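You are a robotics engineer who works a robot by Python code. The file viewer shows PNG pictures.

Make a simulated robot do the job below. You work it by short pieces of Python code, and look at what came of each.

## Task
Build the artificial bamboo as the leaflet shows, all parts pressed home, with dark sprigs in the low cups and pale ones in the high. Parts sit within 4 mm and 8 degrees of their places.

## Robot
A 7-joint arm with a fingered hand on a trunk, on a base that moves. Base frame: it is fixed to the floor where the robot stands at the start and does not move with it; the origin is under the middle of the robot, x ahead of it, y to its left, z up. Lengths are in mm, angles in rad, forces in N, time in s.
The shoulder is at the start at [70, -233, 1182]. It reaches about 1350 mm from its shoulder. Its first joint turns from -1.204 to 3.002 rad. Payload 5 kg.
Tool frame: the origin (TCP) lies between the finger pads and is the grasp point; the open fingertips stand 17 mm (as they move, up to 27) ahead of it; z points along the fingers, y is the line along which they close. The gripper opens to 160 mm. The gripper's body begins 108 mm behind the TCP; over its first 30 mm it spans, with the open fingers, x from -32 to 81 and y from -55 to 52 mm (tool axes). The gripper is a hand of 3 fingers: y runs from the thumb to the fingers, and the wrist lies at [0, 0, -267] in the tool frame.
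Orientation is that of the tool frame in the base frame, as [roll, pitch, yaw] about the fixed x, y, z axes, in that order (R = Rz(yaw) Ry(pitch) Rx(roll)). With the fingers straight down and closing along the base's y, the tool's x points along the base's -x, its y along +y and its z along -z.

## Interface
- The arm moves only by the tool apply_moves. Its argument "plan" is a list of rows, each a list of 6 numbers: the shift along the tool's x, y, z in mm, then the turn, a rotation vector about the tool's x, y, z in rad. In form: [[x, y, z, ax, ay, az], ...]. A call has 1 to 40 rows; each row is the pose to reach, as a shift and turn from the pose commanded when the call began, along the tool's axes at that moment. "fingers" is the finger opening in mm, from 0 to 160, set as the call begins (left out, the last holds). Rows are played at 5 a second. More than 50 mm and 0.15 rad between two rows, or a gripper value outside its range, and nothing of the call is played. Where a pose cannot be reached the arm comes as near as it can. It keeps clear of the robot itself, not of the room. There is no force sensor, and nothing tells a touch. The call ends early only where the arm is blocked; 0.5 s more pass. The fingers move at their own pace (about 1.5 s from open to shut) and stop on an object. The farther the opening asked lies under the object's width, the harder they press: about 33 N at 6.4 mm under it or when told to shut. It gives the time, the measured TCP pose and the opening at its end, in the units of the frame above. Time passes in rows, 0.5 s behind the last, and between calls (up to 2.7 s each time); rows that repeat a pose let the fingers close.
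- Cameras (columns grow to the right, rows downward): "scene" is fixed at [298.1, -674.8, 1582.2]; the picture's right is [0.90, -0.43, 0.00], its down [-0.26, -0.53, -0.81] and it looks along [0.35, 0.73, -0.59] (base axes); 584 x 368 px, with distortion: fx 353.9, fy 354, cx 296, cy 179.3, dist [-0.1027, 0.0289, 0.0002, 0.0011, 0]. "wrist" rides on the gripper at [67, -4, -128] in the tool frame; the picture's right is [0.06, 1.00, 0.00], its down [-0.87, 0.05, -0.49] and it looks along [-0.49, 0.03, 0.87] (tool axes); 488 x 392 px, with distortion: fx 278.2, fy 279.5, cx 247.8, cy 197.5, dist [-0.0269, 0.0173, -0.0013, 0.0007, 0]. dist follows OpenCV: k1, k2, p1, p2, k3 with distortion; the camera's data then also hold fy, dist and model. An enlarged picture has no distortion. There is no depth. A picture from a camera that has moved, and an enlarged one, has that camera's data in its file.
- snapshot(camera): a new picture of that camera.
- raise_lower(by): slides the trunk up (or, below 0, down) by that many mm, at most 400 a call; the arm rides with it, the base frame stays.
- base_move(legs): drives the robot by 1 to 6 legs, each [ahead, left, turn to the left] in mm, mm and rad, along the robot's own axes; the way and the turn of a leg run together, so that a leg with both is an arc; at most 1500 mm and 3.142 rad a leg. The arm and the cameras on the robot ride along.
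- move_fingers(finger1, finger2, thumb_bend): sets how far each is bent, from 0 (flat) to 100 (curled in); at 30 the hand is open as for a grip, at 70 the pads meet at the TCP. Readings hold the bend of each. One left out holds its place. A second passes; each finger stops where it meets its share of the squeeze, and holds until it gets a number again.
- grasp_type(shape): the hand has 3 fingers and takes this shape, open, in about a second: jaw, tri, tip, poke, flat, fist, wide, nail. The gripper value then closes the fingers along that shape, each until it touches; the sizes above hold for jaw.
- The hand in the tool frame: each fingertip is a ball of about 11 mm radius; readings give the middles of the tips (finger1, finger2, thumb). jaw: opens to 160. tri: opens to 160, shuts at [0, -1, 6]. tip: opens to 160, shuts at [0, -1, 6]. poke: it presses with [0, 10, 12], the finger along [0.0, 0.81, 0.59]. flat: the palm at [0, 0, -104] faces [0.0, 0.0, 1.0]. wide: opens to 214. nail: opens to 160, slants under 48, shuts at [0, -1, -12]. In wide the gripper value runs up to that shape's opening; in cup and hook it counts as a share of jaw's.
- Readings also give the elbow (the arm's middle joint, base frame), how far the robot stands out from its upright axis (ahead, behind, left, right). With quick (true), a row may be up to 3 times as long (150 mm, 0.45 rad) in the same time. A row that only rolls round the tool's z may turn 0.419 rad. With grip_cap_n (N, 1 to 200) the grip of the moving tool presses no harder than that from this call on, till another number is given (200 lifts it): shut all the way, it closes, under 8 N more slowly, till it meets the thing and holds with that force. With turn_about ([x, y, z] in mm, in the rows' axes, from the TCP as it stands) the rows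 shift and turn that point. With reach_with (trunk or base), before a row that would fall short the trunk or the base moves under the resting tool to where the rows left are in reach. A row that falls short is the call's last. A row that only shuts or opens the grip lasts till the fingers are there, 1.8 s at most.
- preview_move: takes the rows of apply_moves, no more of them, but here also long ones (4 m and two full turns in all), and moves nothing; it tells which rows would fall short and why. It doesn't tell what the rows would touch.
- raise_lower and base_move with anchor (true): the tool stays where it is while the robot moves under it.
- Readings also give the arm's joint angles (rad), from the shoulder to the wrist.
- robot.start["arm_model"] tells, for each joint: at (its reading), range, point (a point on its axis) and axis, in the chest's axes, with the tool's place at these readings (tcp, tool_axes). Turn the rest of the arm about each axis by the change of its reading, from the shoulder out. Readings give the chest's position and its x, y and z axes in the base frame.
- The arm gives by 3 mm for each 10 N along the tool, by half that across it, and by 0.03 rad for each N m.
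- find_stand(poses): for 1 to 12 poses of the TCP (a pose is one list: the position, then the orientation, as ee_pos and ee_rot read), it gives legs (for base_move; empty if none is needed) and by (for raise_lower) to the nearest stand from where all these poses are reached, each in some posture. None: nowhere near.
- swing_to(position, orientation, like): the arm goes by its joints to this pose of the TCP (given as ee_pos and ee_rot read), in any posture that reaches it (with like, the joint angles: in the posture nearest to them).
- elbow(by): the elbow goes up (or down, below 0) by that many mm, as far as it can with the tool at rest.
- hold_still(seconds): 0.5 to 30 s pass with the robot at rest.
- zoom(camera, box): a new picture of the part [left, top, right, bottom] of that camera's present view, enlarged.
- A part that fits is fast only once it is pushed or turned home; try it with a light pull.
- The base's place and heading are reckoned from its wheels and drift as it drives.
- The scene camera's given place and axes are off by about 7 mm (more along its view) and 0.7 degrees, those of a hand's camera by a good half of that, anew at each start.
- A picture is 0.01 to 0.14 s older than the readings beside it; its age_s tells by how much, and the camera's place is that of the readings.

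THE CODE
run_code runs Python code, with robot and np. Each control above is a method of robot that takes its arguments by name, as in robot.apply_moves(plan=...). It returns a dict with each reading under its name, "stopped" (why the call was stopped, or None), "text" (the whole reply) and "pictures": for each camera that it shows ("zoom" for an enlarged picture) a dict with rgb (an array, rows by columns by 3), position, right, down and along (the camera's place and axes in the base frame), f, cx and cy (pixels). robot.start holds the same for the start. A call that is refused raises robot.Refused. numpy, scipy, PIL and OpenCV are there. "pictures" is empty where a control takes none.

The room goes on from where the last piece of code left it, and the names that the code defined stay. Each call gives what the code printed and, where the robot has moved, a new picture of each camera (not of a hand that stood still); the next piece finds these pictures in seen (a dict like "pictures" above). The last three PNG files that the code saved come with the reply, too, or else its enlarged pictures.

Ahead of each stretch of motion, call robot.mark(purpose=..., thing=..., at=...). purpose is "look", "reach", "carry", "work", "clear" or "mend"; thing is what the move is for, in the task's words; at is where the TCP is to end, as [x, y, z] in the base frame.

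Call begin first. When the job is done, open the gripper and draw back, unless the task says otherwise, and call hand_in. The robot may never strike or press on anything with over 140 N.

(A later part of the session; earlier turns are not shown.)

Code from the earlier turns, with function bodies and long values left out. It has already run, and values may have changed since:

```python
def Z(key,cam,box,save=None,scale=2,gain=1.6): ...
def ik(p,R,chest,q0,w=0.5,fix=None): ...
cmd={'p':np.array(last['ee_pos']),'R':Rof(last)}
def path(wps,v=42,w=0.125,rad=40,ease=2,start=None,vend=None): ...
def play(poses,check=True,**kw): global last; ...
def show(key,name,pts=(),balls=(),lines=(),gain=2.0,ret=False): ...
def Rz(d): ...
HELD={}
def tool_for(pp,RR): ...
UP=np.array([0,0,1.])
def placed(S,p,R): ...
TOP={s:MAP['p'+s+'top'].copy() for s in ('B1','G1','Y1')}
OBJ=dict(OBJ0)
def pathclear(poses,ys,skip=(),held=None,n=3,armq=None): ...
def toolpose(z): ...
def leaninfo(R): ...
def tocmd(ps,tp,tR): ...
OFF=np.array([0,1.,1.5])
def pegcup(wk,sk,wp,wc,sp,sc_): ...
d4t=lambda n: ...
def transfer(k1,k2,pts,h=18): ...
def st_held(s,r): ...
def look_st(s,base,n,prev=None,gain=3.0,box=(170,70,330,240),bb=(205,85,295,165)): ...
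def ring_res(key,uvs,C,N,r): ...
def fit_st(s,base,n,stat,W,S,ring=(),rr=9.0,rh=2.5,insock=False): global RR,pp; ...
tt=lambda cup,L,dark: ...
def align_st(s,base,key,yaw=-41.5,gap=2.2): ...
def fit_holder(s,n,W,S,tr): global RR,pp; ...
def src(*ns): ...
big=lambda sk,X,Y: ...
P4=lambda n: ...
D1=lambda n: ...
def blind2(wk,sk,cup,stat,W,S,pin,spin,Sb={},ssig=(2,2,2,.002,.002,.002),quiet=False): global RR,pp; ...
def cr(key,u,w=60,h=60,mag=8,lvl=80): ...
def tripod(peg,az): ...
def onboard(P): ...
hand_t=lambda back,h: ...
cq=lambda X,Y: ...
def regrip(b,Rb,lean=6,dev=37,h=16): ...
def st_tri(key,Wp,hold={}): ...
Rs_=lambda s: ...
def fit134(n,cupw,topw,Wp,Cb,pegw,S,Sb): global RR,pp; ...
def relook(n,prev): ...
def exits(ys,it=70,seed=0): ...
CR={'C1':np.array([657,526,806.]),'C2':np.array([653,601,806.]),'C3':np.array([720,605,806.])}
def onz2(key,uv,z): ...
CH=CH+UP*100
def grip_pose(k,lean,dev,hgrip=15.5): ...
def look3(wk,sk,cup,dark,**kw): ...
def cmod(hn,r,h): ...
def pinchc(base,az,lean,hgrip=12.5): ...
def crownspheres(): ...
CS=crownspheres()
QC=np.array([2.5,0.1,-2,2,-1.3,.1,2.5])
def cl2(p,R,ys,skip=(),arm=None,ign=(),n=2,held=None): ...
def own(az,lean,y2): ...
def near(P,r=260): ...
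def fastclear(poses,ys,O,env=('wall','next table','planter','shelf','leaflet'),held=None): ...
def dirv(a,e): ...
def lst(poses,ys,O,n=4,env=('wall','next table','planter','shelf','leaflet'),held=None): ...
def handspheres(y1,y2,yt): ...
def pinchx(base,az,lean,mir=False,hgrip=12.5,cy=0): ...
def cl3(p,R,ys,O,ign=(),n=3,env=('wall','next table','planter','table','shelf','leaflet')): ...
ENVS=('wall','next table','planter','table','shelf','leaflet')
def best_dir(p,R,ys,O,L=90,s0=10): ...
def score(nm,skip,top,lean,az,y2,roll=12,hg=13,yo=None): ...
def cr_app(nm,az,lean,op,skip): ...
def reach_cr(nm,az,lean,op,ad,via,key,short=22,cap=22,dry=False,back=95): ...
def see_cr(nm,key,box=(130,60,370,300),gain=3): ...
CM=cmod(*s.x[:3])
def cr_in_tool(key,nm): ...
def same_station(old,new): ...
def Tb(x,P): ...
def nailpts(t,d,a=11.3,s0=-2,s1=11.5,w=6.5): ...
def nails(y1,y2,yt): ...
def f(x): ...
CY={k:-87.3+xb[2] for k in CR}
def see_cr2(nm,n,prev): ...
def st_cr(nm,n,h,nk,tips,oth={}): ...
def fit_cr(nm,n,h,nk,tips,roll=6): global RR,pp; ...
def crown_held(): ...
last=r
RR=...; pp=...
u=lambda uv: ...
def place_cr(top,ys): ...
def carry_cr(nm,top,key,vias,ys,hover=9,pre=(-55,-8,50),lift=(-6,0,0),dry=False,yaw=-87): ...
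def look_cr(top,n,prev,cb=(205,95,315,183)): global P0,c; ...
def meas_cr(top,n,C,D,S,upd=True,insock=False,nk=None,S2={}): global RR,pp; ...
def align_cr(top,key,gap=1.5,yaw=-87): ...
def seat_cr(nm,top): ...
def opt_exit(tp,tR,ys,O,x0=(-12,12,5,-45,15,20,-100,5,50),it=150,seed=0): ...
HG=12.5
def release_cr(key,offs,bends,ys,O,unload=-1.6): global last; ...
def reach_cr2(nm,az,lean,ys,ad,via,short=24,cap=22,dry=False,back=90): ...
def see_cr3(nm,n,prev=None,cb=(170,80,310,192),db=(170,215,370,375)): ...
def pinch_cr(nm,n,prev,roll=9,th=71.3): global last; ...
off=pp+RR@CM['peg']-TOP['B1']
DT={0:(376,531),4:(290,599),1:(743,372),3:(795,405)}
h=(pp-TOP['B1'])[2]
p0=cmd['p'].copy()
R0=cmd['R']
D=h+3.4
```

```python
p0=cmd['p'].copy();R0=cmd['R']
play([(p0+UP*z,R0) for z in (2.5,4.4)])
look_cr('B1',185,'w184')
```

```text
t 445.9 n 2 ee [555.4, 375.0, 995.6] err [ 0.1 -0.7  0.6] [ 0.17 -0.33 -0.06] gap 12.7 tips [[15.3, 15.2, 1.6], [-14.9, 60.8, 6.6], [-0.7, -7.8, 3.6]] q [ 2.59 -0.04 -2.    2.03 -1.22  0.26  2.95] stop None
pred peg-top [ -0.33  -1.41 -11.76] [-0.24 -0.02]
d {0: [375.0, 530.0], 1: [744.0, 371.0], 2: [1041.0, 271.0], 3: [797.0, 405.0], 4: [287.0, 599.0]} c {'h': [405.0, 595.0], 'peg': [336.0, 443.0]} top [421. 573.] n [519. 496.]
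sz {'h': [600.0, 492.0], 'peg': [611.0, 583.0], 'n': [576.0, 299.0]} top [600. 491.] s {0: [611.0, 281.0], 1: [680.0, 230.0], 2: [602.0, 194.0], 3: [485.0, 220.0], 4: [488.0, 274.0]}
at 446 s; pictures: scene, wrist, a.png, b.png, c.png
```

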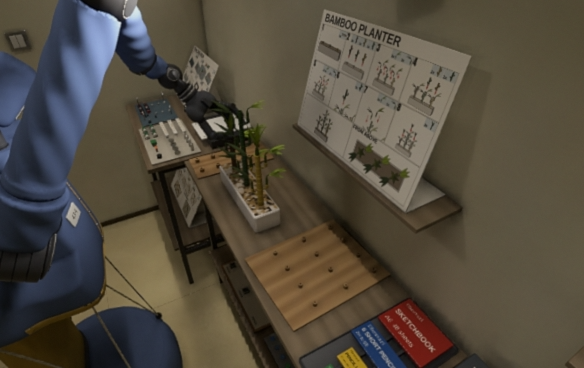

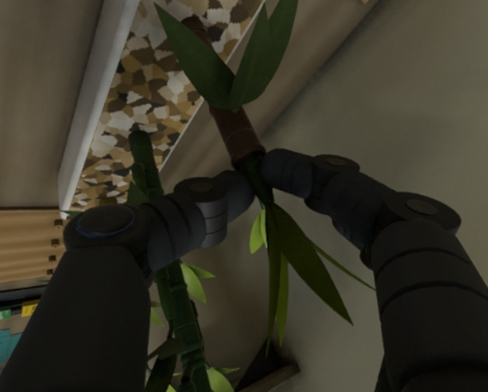

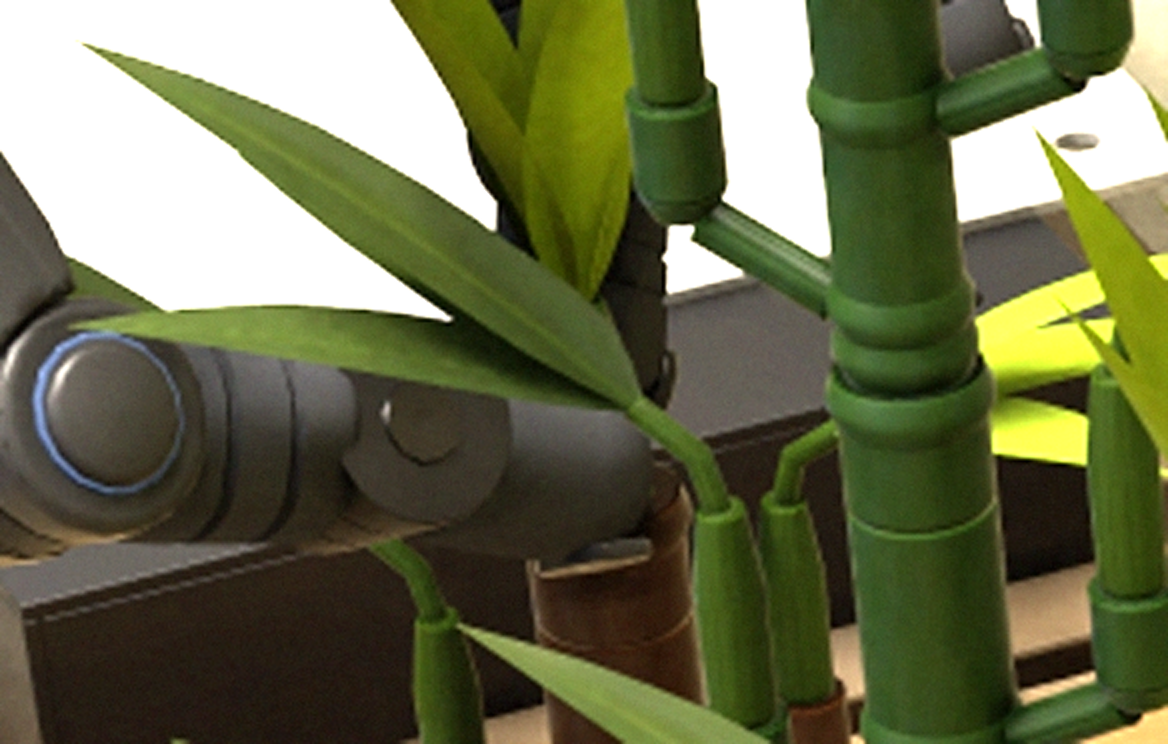

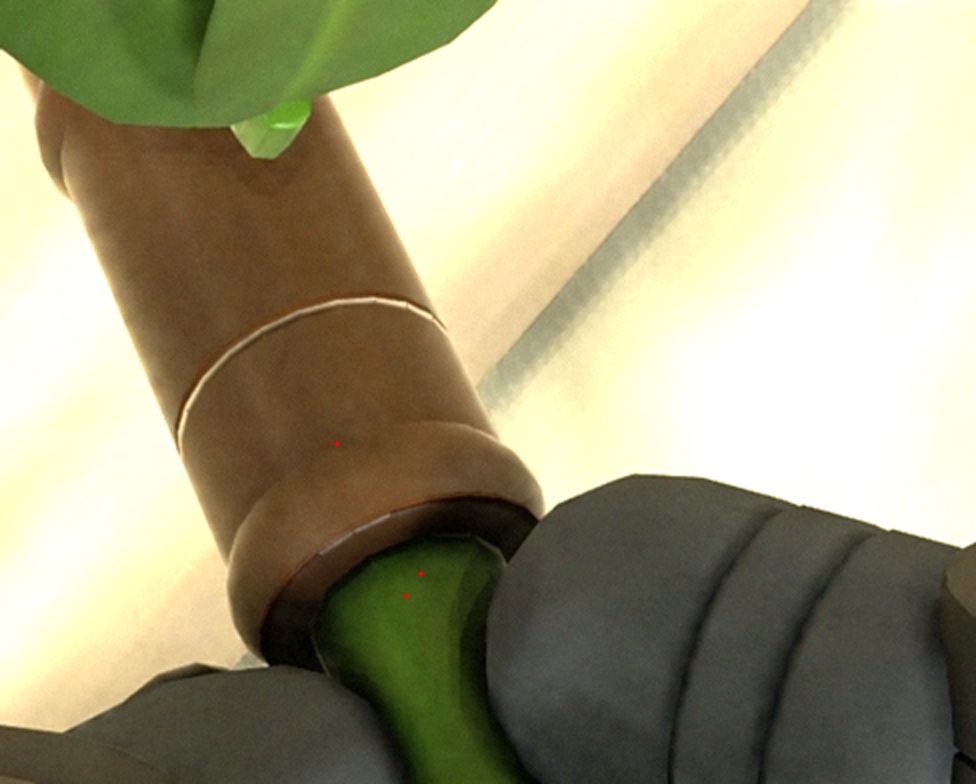

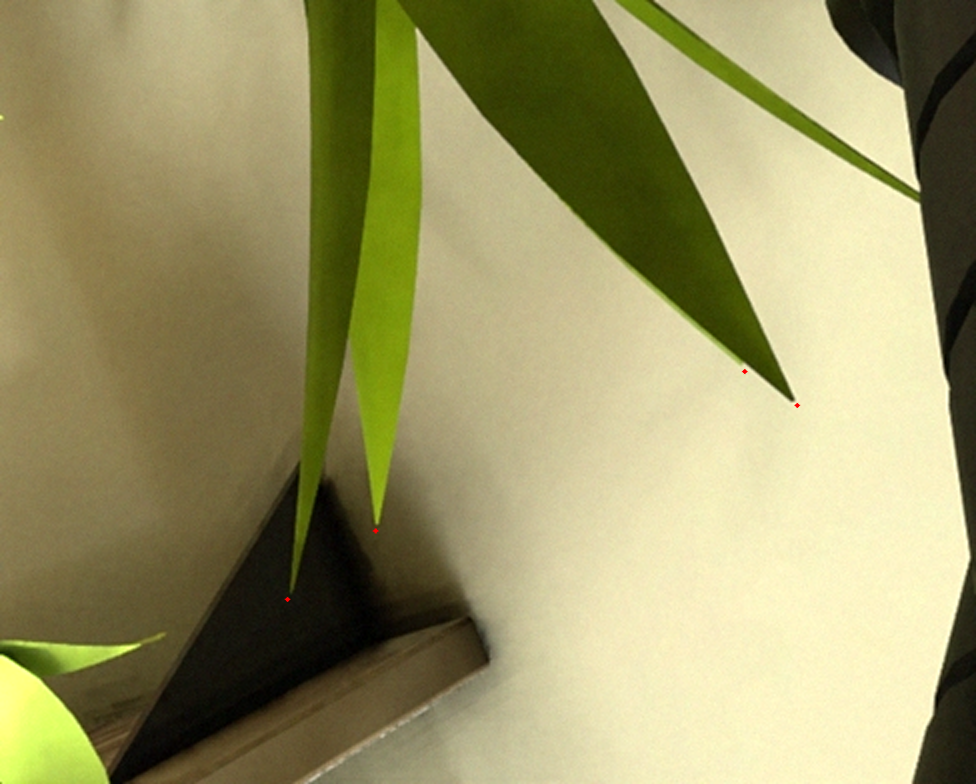

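```python
meas_cr('B1',185,{'top':(406,590),'h':(408,592)},{0:(377,526),4:(290,598),3:(794,403)},{},upd=False,insock=True)
print(last['bend'],last['fingertips'])
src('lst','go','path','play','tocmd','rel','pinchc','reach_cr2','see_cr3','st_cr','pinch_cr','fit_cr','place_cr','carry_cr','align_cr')
```

```text
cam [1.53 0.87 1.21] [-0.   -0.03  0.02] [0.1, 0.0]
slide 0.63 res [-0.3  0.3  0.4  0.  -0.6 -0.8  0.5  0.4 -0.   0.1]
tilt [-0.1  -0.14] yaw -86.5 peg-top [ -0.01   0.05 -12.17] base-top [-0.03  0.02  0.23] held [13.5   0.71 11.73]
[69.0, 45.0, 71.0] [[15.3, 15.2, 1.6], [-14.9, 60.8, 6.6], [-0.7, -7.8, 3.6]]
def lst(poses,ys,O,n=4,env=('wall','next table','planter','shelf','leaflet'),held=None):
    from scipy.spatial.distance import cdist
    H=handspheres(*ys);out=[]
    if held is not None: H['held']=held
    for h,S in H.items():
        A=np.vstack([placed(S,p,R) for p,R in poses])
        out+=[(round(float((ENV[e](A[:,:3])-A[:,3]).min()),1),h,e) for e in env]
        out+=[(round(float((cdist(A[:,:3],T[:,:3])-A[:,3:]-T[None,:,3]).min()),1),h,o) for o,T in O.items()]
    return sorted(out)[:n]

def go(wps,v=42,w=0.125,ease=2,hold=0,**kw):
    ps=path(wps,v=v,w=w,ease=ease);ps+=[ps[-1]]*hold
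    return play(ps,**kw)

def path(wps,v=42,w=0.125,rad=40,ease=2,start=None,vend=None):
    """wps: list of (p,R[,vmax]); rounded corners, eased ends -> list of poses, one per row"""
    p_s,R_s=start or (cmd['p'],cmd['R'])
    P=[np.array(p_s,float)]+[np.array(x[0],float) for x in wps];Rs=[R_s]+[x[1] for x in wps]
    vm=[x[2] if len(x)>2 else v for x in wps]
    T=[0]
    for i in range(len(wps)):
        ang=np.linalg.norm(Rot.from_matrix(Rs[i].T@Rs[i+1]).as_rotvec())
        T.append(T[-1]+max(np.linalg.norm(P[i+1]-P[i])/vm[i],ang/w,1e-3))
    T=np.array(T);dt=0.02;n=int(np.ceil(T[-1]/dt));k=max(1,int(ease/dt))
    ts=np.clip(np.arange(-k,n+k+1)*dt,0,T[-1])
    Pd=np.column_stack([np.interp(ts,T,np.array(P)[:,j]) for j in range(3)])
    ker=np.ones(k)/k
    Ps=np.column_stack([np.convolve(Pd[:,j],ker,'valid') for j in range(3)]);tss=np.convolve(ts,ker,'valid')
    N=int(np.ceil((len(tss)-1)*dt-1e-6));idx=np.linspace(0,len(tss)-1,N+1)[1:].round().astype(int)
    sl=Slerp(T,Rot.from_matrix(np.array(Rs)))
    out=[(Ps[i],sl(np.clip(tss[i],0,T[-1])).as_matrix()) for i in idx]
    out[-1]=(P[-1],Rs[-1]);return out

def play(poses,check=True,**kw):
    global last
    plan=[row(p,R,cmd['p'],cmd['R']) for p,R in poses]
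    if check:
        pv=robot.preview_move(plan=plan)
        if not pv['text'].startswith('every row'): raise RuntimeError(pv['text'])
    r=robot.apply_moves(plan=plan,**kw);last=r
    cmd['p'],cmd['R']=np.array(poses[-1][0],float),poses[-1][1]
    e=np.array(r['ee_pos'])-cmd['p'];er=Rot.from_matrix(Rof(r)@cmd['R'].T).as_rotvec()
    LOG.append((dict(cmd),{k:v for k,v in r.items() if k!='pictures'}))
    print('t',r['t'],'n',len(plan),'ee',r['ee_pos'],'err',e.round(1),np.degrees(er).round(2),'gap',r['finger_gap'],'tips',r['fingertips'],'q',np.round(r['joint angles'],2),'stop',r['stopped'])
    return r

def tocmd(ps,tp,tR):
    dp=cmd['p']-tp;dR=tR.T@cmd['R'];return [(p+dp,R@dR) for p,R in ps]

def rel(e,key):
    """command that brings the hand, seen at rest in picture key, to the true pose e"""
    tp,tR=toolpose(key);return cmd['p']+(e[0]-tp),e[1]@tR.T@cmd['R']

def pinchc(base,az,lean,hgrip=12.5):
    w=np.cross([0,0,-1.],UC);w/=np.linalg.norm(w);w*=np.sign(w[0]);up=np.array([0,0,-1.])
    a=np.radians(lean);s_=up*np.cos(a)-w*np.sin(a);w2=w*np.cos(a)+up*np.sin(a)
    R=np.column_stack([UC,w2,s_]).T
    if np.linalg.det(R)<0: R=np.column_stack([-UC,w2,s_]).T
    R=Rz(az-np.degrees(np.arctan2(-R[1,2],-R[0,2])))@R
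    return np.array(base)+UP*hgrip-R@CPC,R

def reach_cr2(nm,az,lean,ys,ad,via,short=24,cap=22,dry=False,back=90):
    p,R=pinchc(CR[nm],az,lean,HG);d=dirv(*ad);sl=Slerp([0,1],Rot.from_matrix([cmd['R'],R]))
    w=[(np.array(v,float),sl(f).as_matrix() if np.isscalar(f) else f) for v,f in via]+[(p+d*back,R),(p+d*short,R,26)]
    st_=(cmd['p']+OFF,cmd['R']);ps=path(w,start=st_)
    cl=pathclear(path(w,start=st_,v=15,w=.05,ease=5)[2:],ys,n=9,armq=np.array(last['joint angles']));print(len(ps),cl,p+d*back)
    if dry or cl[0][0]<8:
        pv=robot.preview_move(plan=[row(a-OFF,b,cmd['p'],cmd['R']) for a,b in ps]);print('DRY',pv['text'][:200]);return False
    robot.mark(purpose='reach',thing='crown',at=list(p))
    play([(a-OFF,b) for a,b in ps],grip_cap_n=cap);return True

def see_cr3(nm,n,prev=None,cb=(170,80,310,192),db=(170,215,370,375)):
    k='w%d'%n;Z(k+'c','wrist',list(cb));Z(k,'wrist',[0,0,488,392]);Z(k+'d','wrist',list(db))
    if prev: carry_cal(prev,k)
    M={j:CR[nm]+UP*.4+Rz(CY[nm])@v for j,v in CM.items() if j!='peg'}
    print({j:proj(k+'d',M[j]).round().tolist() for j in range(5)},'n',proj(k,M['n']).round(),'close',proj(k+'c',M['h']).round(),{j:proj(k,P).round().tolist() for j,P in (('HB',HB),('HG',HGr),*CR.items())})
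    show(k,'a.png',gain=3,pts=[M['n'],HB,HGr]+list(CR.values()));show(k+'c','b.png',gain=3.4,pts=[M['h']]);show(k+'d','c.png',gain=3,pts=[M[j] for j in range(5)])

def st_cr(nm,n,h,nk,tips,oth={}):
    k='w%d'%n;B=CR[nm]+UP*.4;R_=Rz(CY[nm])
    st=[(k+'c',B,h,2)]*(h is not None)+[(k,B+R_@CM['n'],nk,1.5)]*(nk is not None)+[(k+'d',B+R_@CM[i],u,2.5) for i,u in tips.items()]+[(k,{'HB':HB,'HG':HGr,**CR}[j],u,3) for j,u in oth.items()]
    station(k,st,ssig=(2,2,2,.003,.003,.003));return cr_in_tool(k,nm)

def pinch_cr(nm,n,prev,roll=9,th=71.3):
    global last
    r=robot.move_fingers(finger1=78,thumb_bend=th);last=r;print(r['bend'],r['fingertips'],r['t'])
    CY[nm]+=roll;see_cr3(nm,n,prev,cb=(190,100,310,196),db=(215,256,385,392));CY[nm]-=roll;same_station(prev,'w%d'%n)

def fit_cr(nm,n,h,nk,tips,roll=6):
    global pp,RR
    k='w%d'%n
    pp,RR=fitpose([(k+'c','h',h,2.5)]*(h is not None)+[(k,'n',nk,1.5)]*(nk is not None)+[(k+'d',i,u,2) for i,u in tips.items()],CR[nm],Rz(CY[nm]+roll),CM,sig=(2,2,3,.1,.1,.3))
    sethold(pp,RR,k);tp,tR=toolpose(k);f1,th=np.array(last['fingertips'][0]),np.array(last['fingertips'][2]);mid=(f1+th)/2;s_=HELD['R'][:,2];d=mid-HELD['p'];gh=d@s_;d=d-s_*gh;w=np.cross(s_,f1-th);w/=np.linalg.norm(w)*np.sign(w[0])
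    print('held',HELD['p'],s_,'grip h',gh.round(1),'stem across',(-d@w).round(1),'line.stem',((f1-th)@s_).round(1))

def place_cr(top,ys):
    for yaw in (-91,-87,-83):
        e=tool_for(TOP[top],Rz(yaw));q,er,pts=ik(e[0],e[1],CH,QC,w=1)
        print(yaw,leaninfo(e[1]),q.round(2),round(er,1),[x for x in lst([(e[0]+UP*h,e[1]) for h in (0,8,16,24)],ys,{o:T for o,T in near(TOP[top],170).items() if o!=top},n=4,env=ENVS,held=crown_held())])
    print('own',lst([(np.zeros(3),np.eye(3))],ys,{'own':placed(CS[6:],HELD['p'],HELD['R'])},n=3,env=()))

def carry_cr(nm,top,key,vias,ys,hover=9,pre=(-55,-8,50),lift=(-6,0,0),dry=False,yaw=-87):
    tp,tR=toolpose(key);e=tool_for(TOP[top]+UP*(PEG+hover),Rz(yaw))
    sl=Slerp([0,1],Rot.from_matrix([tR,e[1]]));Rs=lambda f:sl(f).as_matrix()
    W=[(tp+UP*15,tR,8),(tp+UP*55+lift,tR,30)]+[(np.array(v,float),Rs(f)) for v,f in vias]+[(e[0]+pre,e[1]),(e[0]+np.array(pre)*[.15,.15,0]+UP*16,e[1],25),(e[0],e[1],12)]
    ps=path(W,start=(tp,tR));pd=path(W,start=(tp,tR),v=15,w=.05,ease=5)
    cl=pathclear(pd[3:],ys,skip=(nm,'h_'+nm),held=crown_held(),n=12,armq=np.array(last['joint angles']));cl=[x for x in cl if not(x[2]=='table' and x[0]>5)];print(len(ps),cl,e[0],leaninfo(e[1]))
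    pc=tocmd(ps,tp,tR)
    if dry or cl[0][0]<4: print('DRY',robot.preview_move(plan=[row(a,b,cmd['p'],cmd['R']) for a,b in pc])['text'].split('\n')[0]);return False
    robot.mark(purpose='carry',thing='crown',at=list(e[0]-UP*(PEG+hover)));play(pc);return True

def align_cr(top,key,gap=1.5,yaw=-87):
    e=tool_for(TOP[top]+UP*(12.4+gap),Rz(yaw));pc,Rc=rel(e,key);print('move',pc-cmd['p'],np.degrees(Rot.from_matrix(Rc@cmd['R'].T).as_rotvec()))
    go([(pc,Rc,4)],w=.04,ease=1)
at 446 s; pictures: none, as the robot has not moved
```

```python
OBJ['C1']=placed(CS,pp,RR)
tp,tR=toolpose('w185');O=near(TOP['B1'],200);print(list(O))
print(tp,leaninfo(tR))
for ys in [(26,60.8,-25.5),(29,60.8,-24),(26,46,-25.5)]:
    print(ys,lst([(tp,tR)],ys,O,n=5,env=ENVS));print(best_dir(tp,tR,ys,O))
ys=(28,60.8,-24.5)
x=opt_exit(tp,tR,ys,O,x0=(-15,18,15,-45,40,38,-110,45,48),it=250)
```

```text
['p2', 'p3', 'd1', 'd2', 'd3', 'p5', 'p6', 'd4', 'd5', 'd6', 'B1', 'G1', 'G2', 'G3', 'C1']
[556.63 375.78 995.19] (37, 159)
(26, 60.8, -25.5) [(-3.0, 'f2', 'C1'), (6.2, 'f1', 'C1'), (9.4, 'f1', 'B1'), (10.8, 'th', 'B1'), (11.0, 'th', 'd5')]
[([(5.0, 'f2', 'C1'), (8.3, 'th', 'C1')], 105, 45), ([(4.8, 'f2', 'C1'), (7.5, 'th', 'C1')], 105, 30)]
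(29, 60.8, -24) [(-3.0, 'f2', 'C1'), (9.0, 'f1', 'C1'), (9.7, 'th', 'B1'), (11.4, 'th', 'd5'), (12.2, 'f1', 'B1')]
[([(5.0, 'f2', 'C1'), (7.0, 'th', 'C1')], 105, 45), ([(4.8, 'f2', 'C1'), (6.2, 'th', 'C1')], 105, 30)]
(26, 46, -25.5) [(-7.2, 'f2', 'C1'), (6.2, 'f1', 'C1'), (9.4, 'f1', 'B1'), (10.8, 'th', 'B1'), (11.0, 'th', 'd5')]
[([(-0.2, 'f2', 'C1'), (7.5, 'th', 'C1')], 105, 30), ([(-0.5, 'f2', 'C1'), (8.3, 'th', 'C1')], 105, 45)]
[ -36.   56.   55.  -49.   61.   59. -117.   55.   59.] [(12.6, 'f2', 'C1'), (15.3, 'th', 'C1'), (20.1, 'f1', 'C1')] [(29.1, 'th', 'd6'), (32.3, 'f2', 'C1'), (34.1, 'th', 'C1'), (38.7, 'f1', 'd6')]
at 446 s; pictures: none, as the robot has not moved
```

```python
Z('tmpw','wrist',[0,0,488,392]);show('tmpw','a.png',gain=2.5)
show('s185','b.png',gain=3)
for offs in ([(-12,20,20),(-35,50,45),(-110,55,55)],[(-8,18,16),(-30,48,42),(-110,55,52)],[(-15,18,15),(-45,45,38),(-115,45,48)]):
    W=[(tp+np.array(o,float),tR,v) for o,v in zip(offs,(14,30,40))]
    ps=path(W,start=(tp,tR),v=5,ease=3)
    print(offs)
    for p_,R_ in ps: print((p_-tp).round(0),lst([(p_,R_)],ys,O,n=3,env=ENVS))
```

```text
[(-12, 20, 20), (-35, 50, 45), (-110, 55, 55)]
[-1.  1.  1.] [(-1.2, 'f2', 'C1'), (8.8, 'f1', 'C1'), (10.0, 'th', 'B1')]
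[-3.  6.  6.] [(2.6, 'f2', 'C1'), (10.5, 'th', 'B1'), (11.1, 'th', 'C1')]
[-8. 13. 13.] [(8.6, 'f2', 'C1'), (11.6, 'th', 'C1'), (14.8, 'th', 'B1')]
[-17.  26.  25.] [(16.4, 'f2', 'C1'), (19.3, 'th', 'C1'), (23.2, 'th', 'd6')]
[-34.  39.  36.] [(16.7, 'f2', 'C1'), (22.9, 'th', 'd6'), (32.6, 'f1', 'd6')]
[-60.  49.  46.] [(27.9, 'f2', 'C1'), (29.9, 'f1', 'd6'), (32.2, 'th', 'd6')]
[-86.  53.  52.] [(30.8, 'f1', 'd6'), (34.7, 'f2', 'C1'), (48.0, 'th', 'd6')]
[-104.   55.   54.] [(38.2, 'f1', 'd6'), (44.8, 'f2', 'C1'), (60.6, 'f2', 'd6')]
[-110.   55.   55.] [(41.6, 'f1', 'd6'), (48.8, 'f2', 'C1'), (60.6, 'f2', 'd6')]
[(-8, 18, 16), (-30, 48, 42), (-110, 55, 52)]
[-1.  1.  1.] [(-1.3, 'f2', 'C1'), (9.0, 'f1', 'C1'), (9.8, 'th', 'B1')]
[-3.  6.  5.] [(2.7, 'f2', 'C1'), (9.7, 'th', 'B1'), (10.4, 'th', 'C1')]
[-7. 14. 13.] [(9.9, 'f2', 'C1'), (10.4, 'th', 'C1'), (13.7, 'th', 'B1')]
[-16.  27.  24.] [(18.1, 'f2', 'C1'), (18.9, 'th', 'C1'), (21.9, 'th', 'd6')]
[-35.  40.  35.] [(17.9, 'f2', 'C1'), (21.9, 'th', 'd6'), (31.6, 'f1', 'd6')]
[-61.  49.  44.] [(27.8, 'f2', 'C1'), (28.0, 'f1', 'd6'), (31.8, 'th', 'd6')]
[-88.  53.  49.] [(28.3, 'f1', 'd6'), (34.6, 'f2', 'C1'), (47.8, 'th', 'd6')]
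[-104.   55.   51.] [(35.6, 'f1', 'd6'), (44.5, 'f2', 'C1'), (57.7, 'f2', 'd6')]
[-110.   55.   52.] [(39.1, 'f1', 'd6'), (48.5, 'f2', 'C1'), (57.6, 'f2', 'd6')]
[(-15, 18, 15), (-45, 45, 38), (-115, 45, 48)]
[-1.  1.  1.] [(-1.6, 'f2', 'C1'), (8.5, 'f1', 'C1'), (10.1, 'th', 'B1')]
[-4.  5.  4.] [(1.2, 'f2', 'C1'), (10.4, 'f1', 'C1'), (10.9, 'th', 'B1')]
[-11.  12.  10.] [(5.9, 'f2', 'C1'), (14.1, 'th', 'C1'), (15.6, 'th', 'B1')]
[-22.  24.  20.] [(12.7, 'f2', 'C1'), (21.9, 'th', 'd6'), (24.0, 'f1', 'C1')]
[-41.  35.  30.] [(15.5, 'f2', 'C1'), (22.7, 'f1', 'd6'), (24.2, 'th', 'd6')]
[-68.  42.  39.] [(20.4, 'f1', 'd6'), (21.0, 'f2', 'C1'), (36.3, 'th', 'd6')]
[-93.  45.  45.] [(24.8, 'f1', 'd6'), (29.9, 'f2', 'C1'), (50.6, 'th', 'd6')]
[-110.   45.   47.] [(34.6, 'f1', 'd6'), (41.0, 'f2', 'C1'), (53.4, 'f2', 'd6')]
[-115.   45.   48.] [(38.5, 'f1', 'd6'), (45.1, 'f2', 'C1'), (53.7, 'f2', 'd6')]
at 446 s; pictures: a.png, b.png
```

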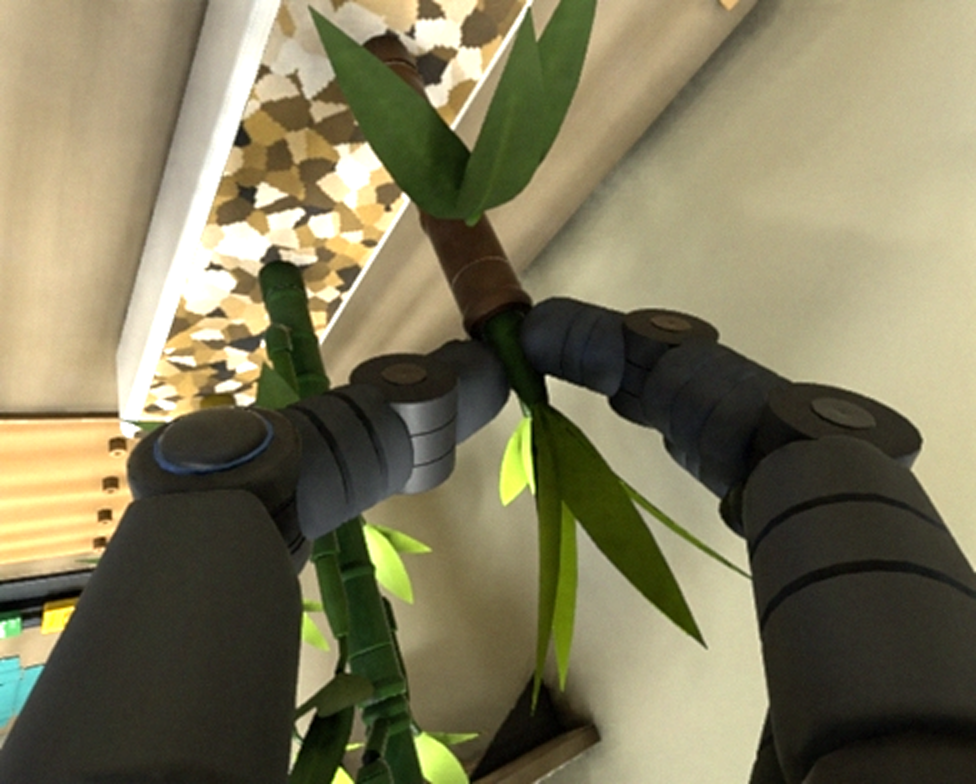

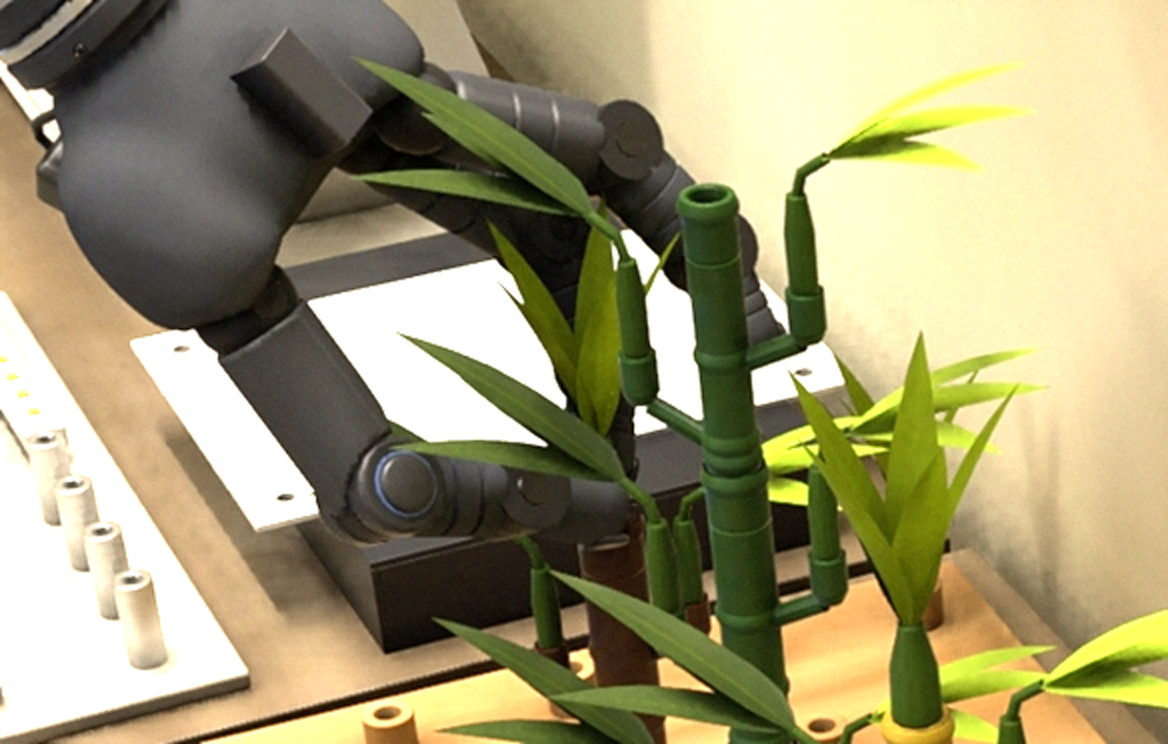

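```python
print(CR,CY,list(OBJ))
O3={o:T for o,T in near(CR['C3'],260).items()}
print(list(O3))
for az in (180,185,190,195):
  for lean in (35,40,45):
    for y2 in (46,53,60.8):
        ys3=(26,y2,-25.5)
        p,R=pinchc(CR['C3'],az,lean,HG);q,er,pts=ik(p,R,CH,QC,w=1)
        print(az,lean,y2,lst([(p,R)],ys3,O3,n=4,env=ENVS),q.round(2),round(er,1))
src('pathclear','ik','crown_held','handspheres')
```

```text
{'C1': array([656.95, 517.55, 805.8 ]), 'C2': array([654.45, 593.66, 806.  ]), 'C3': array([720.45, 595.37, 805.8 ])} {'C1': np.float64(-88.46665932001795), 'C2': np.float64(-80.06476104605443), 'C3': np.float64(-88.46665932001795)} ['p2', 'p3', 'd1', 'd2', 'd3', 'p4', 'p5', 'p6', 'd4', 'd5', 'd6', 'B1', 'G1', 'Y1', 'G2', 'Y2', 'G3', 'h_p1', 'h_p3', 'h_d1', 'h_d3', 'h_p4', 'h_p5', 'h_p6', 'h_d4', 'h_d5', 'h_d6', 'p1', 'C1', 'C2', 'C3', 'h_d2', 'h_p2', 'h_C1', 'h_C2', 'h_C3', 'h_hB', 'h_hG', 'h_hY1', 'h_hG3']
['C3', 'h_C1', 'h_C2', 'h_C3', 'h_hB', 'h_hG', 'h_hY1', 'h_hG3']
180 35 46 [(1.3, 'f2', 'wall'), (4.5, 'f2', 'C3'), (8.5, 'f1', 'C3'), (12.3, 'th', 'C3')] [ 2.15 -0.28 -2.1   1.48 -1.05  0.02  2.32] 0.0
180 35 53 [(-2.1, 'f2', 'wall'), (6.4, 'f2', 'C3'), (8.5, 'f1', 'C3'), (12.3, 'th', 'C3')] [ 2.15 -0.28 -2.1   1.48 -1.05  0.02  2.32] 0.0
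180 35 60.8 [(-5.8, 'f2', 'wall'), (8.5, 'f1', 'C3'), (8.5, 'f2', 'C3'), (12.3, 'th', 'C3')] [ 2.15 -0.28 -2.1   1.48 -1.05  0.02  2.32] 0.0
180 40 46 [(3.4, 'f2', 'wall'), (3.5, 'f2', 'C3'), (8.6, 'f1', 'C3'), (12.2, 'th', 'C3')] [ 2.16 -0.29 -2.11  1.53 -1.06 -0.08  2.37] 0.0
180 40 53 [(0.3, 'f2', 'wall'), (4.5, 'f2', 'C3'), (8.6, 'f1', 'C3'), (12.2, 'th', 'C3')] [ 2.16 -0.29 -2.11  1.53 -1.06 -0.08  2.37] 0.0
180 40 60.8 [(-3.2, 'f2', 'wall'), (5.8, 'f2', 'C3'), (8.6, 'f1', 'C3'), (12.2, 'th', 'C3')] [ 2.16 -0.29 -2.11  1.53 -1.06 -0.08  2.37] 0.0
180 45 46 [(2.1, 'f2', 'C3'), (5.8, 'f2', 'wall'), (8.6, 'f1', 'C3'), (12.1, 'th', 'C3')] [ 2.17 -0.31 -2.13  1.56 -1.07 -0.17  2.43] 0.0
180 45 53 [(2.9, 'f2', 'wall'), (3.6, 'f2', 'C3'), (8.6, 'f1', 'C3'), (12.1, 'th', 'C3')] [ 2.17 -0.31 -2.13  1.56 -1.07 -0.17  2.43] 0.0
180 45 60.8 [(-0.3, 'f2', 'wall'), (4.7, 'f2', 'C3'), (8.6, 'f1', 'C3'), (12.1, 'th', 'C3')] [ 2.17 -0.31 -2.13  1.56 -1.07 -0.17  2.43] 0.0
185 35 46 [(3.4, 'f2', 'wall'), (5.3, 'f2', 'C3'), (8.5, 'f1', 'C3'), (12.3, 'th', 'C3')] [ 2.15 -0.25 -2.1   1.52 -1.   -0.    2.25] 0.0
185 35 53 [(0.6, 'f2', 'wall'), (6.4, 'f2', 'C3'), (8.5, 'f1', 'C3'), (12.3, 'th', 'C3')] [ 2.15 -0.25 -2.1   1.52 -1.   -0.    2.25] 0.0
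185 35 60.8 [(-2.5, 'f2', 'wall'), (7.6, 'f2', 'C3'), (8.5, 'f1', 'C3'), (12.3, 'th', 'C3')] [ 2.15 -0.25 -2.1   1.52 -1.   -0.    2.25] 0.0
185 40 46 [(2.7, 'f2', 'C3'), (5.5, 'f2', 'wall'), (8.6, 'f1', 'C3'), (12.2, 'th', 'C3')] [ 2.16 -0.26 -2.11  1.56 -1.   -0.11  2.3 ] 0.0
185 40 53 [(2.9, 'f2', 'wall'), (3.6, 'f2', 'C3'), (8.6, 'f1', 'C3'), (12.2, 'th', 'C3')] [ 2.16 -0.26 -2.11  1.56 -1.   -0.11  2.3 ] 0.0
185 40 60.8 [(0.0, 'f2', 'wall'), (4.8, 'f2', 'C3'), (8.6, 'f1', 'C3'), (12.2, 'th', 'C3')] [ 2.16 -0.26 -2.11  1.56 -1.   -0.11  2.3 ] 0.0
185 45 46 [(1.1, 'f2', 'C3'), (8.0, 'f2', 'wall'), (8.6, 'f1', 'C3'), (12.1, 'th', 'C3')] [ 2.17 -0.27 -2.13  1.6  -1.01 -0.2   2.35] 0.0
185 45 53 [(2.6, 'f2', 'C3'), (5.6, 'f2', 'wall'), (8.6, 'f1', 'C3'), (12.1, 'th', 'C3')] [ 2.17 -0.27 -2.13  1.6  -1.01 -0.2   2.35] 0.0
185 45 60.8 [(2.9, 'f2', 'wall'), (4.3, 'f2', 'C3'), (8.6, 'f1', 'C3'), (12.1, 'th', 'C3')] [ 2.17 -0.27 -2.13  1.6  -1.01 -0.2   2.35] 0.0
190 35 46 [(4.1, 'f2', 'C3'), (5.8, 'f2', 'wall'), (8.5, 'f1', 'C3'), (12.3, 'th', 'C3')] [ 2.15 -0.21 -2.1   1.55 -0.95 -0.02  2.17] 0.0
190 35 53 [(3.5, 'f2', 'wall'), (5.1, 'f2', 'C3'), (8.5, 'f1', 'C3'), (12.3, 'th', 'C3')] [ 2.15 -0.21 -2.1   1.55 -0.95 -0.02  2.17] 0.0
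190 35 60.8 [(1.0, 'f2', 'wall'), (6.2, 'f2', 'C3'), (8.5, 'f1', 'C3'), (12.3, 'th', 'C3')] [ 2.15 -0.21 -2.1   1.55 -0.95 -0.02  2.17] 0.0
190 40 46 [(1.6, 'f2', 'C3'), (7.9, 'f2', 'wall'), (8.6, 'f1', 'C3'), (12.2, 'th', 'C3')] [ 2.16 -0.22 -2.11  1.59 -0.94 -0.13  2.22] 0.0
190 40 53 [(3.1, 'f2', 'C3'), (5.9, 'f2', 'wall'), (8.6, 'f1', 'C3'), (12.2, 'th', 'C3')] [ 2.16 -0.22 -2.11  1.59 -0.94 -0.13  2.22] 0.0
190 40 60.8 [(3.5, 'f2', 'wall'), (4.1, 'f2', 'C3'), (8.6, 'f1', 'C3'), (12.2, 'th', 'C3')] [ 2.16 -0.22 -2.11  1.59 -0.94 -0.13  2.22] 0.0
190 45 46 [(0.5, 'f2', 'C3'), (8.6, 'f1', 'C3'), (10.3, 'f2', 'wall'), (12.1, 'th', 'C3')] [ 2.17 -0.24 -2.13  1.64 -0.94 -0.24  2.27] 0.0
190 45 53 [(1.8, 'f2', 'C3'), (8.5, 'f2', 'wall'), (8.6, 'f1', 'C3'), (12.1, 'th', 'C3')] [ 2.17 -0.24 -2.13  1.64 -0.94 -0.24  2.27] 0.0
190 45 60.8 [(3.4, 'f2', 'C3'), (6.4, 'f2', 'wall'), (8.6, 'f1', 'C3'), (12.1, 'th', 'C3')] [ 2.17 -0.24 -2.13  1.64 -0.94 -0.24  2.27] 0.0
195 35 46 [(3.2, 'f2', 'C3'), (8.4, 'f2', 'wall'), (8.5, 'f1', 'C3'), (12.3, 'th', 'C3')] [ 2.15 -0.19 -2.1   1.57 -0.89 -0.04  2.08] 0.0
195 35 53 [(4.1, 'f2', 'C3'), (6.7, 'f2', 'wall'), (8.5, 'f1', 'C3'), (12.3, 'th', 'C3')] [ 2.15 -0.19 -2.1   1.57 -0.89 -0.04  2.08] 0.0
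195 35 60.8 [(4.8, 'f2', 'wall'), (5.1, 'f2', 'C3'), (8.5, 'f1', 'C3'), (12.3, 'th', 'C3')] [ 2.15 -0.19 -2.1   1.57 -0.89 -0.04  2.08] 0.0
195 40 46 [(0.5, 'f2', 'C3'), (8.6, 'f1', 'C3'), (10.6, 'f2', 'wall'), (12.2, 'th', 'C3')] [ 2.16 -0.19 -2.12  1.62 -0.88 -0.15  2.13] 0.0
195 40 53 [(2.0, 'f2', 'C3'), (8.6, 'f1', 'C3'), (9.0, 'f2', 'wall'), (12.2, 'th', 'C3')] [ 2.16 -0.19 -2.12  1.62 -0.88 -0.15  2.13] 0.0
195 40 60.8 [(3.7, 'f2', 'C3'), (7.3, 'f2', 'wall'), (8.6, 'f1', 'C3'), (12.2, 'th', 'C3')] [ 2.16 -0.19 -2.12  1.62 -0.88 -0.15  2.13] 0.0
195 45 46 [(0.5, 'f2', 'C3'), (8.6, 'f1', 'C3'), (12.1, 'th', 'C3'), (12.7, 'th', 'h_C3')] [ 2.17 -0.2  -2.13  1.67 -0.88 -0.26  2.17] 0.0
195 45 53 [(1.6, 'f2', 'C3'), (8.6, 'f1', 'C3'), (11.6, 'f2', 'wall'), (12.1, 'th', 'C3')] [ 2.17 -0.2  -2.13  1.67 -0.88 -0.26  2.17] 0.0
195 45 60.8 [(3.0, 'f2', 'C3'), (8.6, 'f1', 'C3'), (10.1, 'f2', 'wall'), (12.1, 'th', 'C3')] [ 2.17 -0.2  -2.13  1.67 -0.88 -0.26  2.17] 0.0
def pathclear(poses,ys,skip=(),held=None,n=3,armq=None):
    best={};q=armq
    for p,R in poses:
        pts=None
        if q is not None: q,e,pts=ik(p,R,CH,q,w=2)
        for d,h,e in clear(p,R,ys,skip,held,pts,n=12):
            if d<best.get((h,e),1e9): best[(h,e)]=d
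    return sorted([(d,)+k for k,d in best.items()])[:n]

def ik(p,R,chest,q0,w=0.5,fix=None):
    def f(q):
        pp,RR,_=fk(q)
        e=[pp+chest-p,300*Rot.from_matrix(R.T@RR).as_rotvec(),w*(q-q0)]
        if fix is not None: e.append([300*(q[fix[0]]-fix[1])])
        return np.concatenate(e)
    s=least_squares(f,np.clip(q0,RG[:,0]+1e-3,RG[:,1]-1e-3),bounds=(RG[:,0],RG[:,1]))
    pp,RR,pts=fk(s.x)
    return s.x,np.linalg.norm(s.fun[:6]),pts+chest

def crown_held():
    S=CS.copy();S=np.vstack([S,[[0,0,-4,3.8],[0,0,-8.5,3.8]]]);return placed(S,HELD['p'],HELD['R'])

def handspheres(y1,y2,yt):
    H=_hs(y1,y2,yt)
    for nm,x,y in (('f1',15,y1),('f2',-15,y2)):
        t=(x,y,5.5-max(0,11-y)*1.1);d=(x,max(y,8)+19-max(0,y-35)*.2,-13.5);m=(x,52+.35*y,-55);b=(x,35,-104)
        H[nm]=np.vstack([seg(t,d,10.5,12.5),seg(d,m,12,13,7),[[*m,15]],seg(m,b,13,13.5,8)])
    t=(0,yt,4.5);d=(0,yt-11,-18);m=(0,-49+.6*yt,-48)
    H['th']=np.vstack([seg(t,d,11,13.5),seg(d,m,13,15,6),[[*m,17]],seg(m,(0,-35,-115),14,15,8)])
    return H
at 446 s; pictures: none, as the robot has not moved
```

```python
qn=np.array(last['joint angles'])
for az in (188,191,194,197,200):
  for lean in (38,42,46):
    ys3=(26,60.8,-25.5)
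    p,R=pinchc(CR['C3'],az,lean,HG)
    q,er,pts=ik(p,R,CH,QC,w=1)
    print(az,lean,pathclear([(p,R)],ys3,n=7,armq=QC),q.round(2))
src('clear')
```

```text
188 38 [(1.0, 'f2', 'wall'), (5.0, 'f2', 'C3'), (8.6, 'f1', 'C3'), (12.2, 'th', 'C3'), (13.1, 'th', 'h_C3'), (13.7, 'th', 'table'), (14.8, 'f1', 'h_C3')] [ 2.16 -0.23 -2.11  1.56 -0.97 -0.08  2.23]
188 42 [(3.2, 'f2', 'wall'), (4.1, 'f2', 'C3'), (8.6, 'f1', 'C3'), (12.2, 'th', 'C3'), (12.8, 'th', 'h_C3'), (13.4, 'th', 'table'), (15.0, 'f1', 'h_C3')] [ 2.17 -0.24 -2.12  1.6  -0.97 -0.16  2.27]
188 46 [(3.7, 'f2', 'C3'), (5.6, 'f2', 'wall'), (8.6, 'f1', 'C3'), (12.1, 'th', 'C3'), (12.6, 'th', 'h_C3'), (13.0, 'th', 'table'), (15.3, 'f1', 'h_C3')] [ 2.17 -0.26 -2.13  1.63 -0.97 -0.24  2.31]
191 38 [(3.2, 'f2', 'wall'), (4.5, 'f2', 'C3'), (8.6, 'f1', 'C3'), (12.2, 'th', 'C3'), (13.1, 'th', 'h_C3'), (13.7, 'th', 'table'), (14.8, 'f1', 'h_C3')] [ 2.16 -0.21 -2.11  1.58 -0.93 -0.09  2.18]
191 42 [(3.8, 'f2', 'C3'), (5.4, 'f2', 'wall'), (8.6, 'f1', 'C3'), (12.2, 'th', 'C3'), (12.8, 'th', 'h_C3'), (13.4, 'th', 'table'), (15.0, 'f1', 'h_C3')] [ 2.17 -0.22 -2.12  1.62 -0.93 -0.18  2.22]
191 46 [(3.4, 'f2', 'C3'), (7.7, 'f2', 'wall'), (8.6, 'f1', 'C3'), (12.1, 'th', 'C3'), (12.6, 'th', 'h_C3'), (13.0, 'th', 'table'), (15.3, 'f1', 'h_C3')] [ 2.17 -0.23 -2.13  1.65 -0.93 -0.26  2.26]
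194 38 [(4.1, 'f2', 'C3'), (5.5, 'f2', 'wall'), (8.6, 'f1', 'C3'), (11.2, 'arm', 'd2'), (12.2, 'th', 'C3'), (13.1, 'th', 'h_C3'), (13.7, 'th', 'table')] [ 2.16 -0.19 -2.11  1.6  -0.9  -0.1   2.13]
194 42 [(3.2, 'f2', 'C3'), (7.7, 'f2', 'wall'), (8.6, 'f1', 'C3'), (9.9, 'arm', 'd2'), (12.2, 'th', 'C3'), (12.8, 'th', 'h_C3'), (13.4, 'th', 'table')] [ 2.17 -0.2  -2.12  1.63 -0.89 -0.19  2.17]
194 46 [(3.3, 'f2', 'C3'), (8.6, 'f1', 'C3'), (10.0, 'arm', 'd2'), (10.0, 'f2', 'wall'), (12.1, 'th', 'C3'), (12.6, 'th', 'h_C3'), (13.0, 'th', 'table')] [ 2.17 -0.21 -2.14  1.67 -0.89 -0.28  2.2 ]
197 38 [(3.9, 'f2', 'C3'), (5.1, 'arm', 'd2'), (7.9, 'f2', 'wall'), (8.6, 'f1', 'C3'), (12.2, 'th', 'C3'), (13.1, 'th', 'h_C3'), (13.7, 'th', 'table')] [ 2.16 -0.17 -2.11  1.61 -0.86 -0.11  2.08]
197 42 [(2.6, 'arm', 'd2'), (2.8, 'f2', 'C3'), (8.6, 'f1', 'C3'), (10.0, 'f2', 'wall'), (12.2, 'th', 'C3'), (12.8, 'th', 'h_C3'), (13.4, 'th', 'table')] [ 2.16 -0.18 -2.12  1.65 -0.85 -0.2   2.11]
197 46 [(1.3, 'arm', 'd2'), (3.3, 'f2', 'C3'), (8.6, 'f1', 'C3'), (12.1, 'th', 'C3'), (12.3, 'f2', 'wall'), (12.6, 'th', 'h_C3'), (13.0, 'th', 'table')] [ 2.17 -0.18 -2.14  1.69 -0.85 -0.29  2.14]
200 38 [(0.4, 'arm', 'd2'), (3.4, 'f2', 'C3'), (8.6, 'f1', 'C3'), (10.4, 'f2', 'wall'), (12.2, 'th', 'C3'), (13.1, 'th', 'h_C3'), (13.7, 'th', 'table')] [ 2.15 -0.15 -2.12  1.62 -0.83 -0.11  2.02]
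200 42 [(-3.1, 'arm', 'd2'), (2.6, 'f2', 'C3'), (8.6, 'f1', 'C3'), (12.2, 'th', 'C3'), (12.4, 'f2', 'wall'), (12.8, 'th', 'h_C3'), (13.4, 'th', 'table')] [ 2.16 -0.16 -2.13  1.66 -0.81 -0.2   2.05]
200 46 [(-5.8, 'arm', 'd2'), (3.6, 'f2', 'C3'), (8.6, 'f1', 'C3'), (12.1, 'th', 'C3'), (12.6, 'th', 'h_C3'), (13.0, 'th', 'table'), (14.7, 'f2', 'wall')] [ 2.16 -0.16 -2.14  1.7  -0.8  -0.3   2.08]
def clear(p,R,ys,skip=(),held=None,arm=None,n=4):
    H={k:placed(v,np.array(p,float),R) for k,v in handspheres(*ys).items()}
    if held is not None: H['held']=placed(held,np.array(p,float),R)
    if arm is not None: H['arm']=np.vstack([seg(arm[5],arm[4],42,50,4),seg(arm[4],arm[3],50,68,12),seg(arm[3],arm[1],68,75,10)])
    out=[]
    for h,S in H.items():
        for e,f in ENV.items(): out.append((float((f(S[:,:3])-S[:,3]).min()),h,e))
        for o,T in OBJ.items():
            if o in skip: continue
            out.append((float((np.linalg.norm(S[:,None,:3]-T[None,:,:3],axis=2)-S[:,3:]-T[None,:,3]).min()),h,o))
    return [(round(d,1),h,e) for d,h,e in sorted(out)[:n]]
at 446 s; pictures: none, as the robot has not moved
```

```python
H0=dict(HELD)
ysc=(15.2,60.8,-7.8)
for az,lean in ((191,40),(191,43),(191,46)):
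    for roll in (3,10,17):
        p,R=pinchc(CR['C3'],az,lean,HG)
        Rc_=Rz(CY['C3']+roll);HELD['p']=R.T@(CR['C3']-p);HELD['R']=R.T@Rc_
        e=tool_for(TOP['G3'],Rz(-87));q,er,pts=ik(e[0],e[1],CH,QC,w=1)
        OG={o:T for o,T in near(TOP['G3'],170).items() if o!='G3'}
        print(az,lean,roll,leaninfo(e[1]),q.round(2),round(er,1),lst([(e[0]+UP*h,e[1]) for h in (0,8,16,24)],ysc,OG,n=4,env=ENVS,held=crown_held()), lst([e],(28,60.8,-24.5),OG,n=2,env=ENVS))
HELD.update(H0)
for az,lean in ((191,43),):
    p,R=pinchc(CR['C3'],az,lean,HG);print(best_dir(p,R,(26,60.8,-25.5),O3))
```

```text
191 40 3 (40, 189) [ 2.63  0.47 -1.88  2.14 -1.17  0.19  2.09] 0.0 [(4.1, 'th', 'p2'), (16.9, 'held', 'p2'), (20.6, 'f1', 'd2'), (20.8, 'held', 'd2')] [(9.2, 'th', 'p2'), (23.5, 'f1', 'd2')]
191 40 10 (40, 182) [ 2.64  0.41 -1.89  2.12 -1.22  0.21  2.21] 0.0 [(5.5, 'th', 'p2'), (16.9, 'held', 'p2'), (20.8, 'held', 'd2'), (22.0, 'f1', 'd2')] [(12.0, 'th', 'p2'), (26.1, 'f1', 'd2')]
191 40 17 (40, 175) [ 2.65  0.36 -1.9   2.1  -1.28  0.23  2.32] 0.0 [(6.9, 'th', 'p2'), (16.9, 'held', 'p2'), (20.8, 'held', 'd2'), (22.1, 'f1', 'p2')] [(14.7, 'th', 'p2'), (28.7, 'f1', 'd2')]
191 43 3 (43, 189) [ 2.63  0.47 -1.88  2.17 -1.16  0.13  2.12] 0.0 [(4.2, 'th', 'p2'), (16.9, 'held', 'p2'), (20.5, 'f1', 'd2'), (20.8, 'held', 'd2')] [(8.9, 'th', 'p2'), (23.5, 'f1', 'd2')]
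191 43 10 (43, 182) [ 2.65  0.41 -1.89  2.15 -1.22  0.15  2.24] 0.0 [(5.6, 'th', 'p2'), (16.9, 'held', 'p2'), (20.8, 'held', 'd2'), (22.1, 'f1', 'd2')] [(11.7, 'th', 'p2'), (26.1, 'f1', 'd2')]
191 43 17 (43, 175) [ 2.66  0.35 -1.9   2.13 -1.28  0.18  2.35] 0.0 [(7.0, 'th', 'p2'), (16.9, 'held', 'p2'), (20.8, 'held', 'd2'), (22.2, 'f1', 'p2')] [(14.4, 'th', 'p2'), (28.8, 'f1', 'd2')]
191 46 3 (46, 189) [ 2.64  0.47 -1.88  2.2  -1.16  0.07  2.14] 0.0 [(4.3, 'th', 'p2'), (16.9, 'held', 'p2'), (20.4, 'f1', 'd2'), (20.8, 'held', 'd2')] [(8.6, 'th', 'p2'), (23.6, 'f1', 'd2')]
191 46 10 (46, 182) [ 2.66  0.41 -1.89  2.18 -1.22  0.09  2.27] 0.0 [(5.6, 'th', 'p2'), (16.9, 'held', 'p2'), (20.8, 'held', 'd2'), (22.1, 'f1', 'd2')] [(11.4, 'th', 'p2'), (26.1, 'f1', 'd2')]
191 46 17 (46, 175) [ 2.67  0.34 -1.9   2.16 -1.28  0.12  2.38] 0.0 [(7.1, 'th', 'p2'), (16.9, 'held', 'p2'), (20.8, 'held', 'd2'), (22.2, 'f1', 'p2')] [(14.1, 'th', 'p2'), (28.8, 'f1', 'd2')]
[([(11.0, 'th', 'C3'), (11.4, 'f2', 'C3')], 165, 45), ([(10.7, 'f2', 'C3'), (10.8, 'th', 'C3')], 165, 30)]
at 446 s; pictures: none, as the robot has not moved
```

```python
ys=(28,60.8,-24.5)
offs=[(-12,20,20),(-30,52,40),(-34,105,42)]
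W=[(tp+np.array(o,float),tR,v) for o,v in zip(offs,(14,30,40))]
cl=pathclear(path(W,start=(tp,tR),v=5,ease=3)[1:],ys,n=6,armq=np.array(last['joint angles']));print(cl)
if min(c_[0] for c_ in cl if c_[1:]!=('f2','C1'))>5:
    ok=release_cr('w185',offs,(62,45,63),ys,O,unload=-1.3);print(ok)
```

```text
[(2.9, 'f2', 'C1'), (10.1, 'th', 'd6'), (10.6, 'th', 'B1'), (11.0, 'th', 'C1'), (11.7, 'f1', 'C1'), (17.3, 'f1', 'B1')]
[(2.9, 'f2', 'C1'), (10.1, 'th', 'd6'), (10.6, 'th', 'B1'), (11.0, 'th', 'C1'), (11.7, 'f1', 'C1')]
t 446.4 n 1 ee [555.9, 376.9, 994.7] err [0.6 1.2 1. ] [ 0.17 -0.49 -0.15] gap 14.3 tips [[15.0, 14.2, 1.7], [-14.9, 60.8, 6.6], [-0.1, -10.7, 4.3]] q [ 2.59 -0.04 -2.    2.03 -1.22  0.26  2.95] stop None
[66.0, 45.0, 67.0] [[15.1, 19.9, 3.2], [-14.9, 60.8, 6.6], [0.1, -17.0, 3.6]]
FINGERS NOT OPEN
False
at 448 s; pictures: scene, wrist
```

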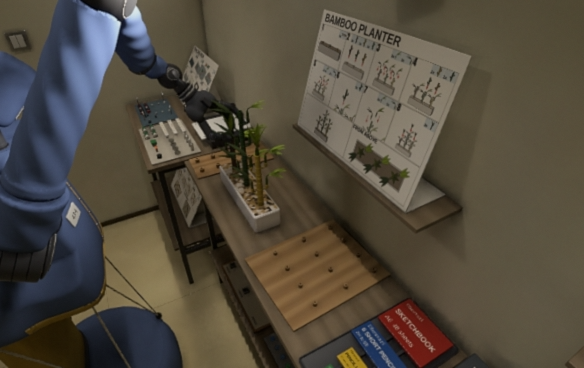

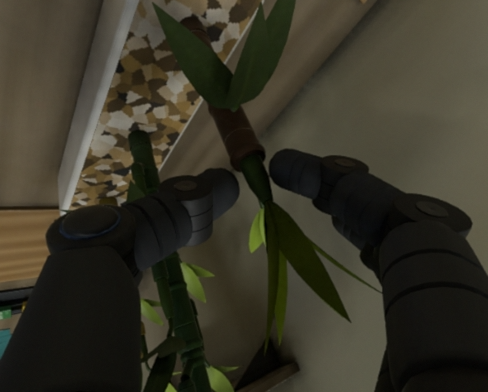

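```python
ps=path(W,start=(tp,tR),v=5,ease=3)
print(lst(ps[:4],(20,60.8,-17),O,n=5,env=ENVS))
print([ (a-tp).round(0) for a,b in path(W,start=(tp,tR))])
if lst(ps[1:4],(20,60.8,-17),O,n=5,env=ENVS)[0][0]>1.5:
    r=play(tocmd(path(W,start=(tp,tR)),tp,tR),grip_cap_n=22);print(r['bend'])
```

```text
[(-1.1, 'f2', 'C1'), (1.4, 'f1', 'C1'), (3.9, 'th', 'C1'), (4.9, 'th', 'B1'), (5.5, 'f1', 'B1')]
[array([-1.,  2.,  2.]), array([-5.,  9.,  9.]), array([-12.,  20.,  19.]), array([-22.,  38.,  30.]), array([-30.,  68.,  39.]), array([-33.,  95.,  42.]), array([-34., 105.,  42.])]
t 449.5 n 7 ee [521.4, 482.7, 1036.9] err [0.1 2.  1.2] [ 0.06 -0.37 -0.29] gap 38.9 tips [[14.7, 25.6, 5.7], [-14.9, 60.8, 6.6], [0.0, -26.0, 4.7]] q [ 2.64 -0.19 -1.91  1.86 -1.26  0.4   2.94] stop None
[62.0, 45.0, 63.0]
at 450 s; pictures: scene, wrist
```

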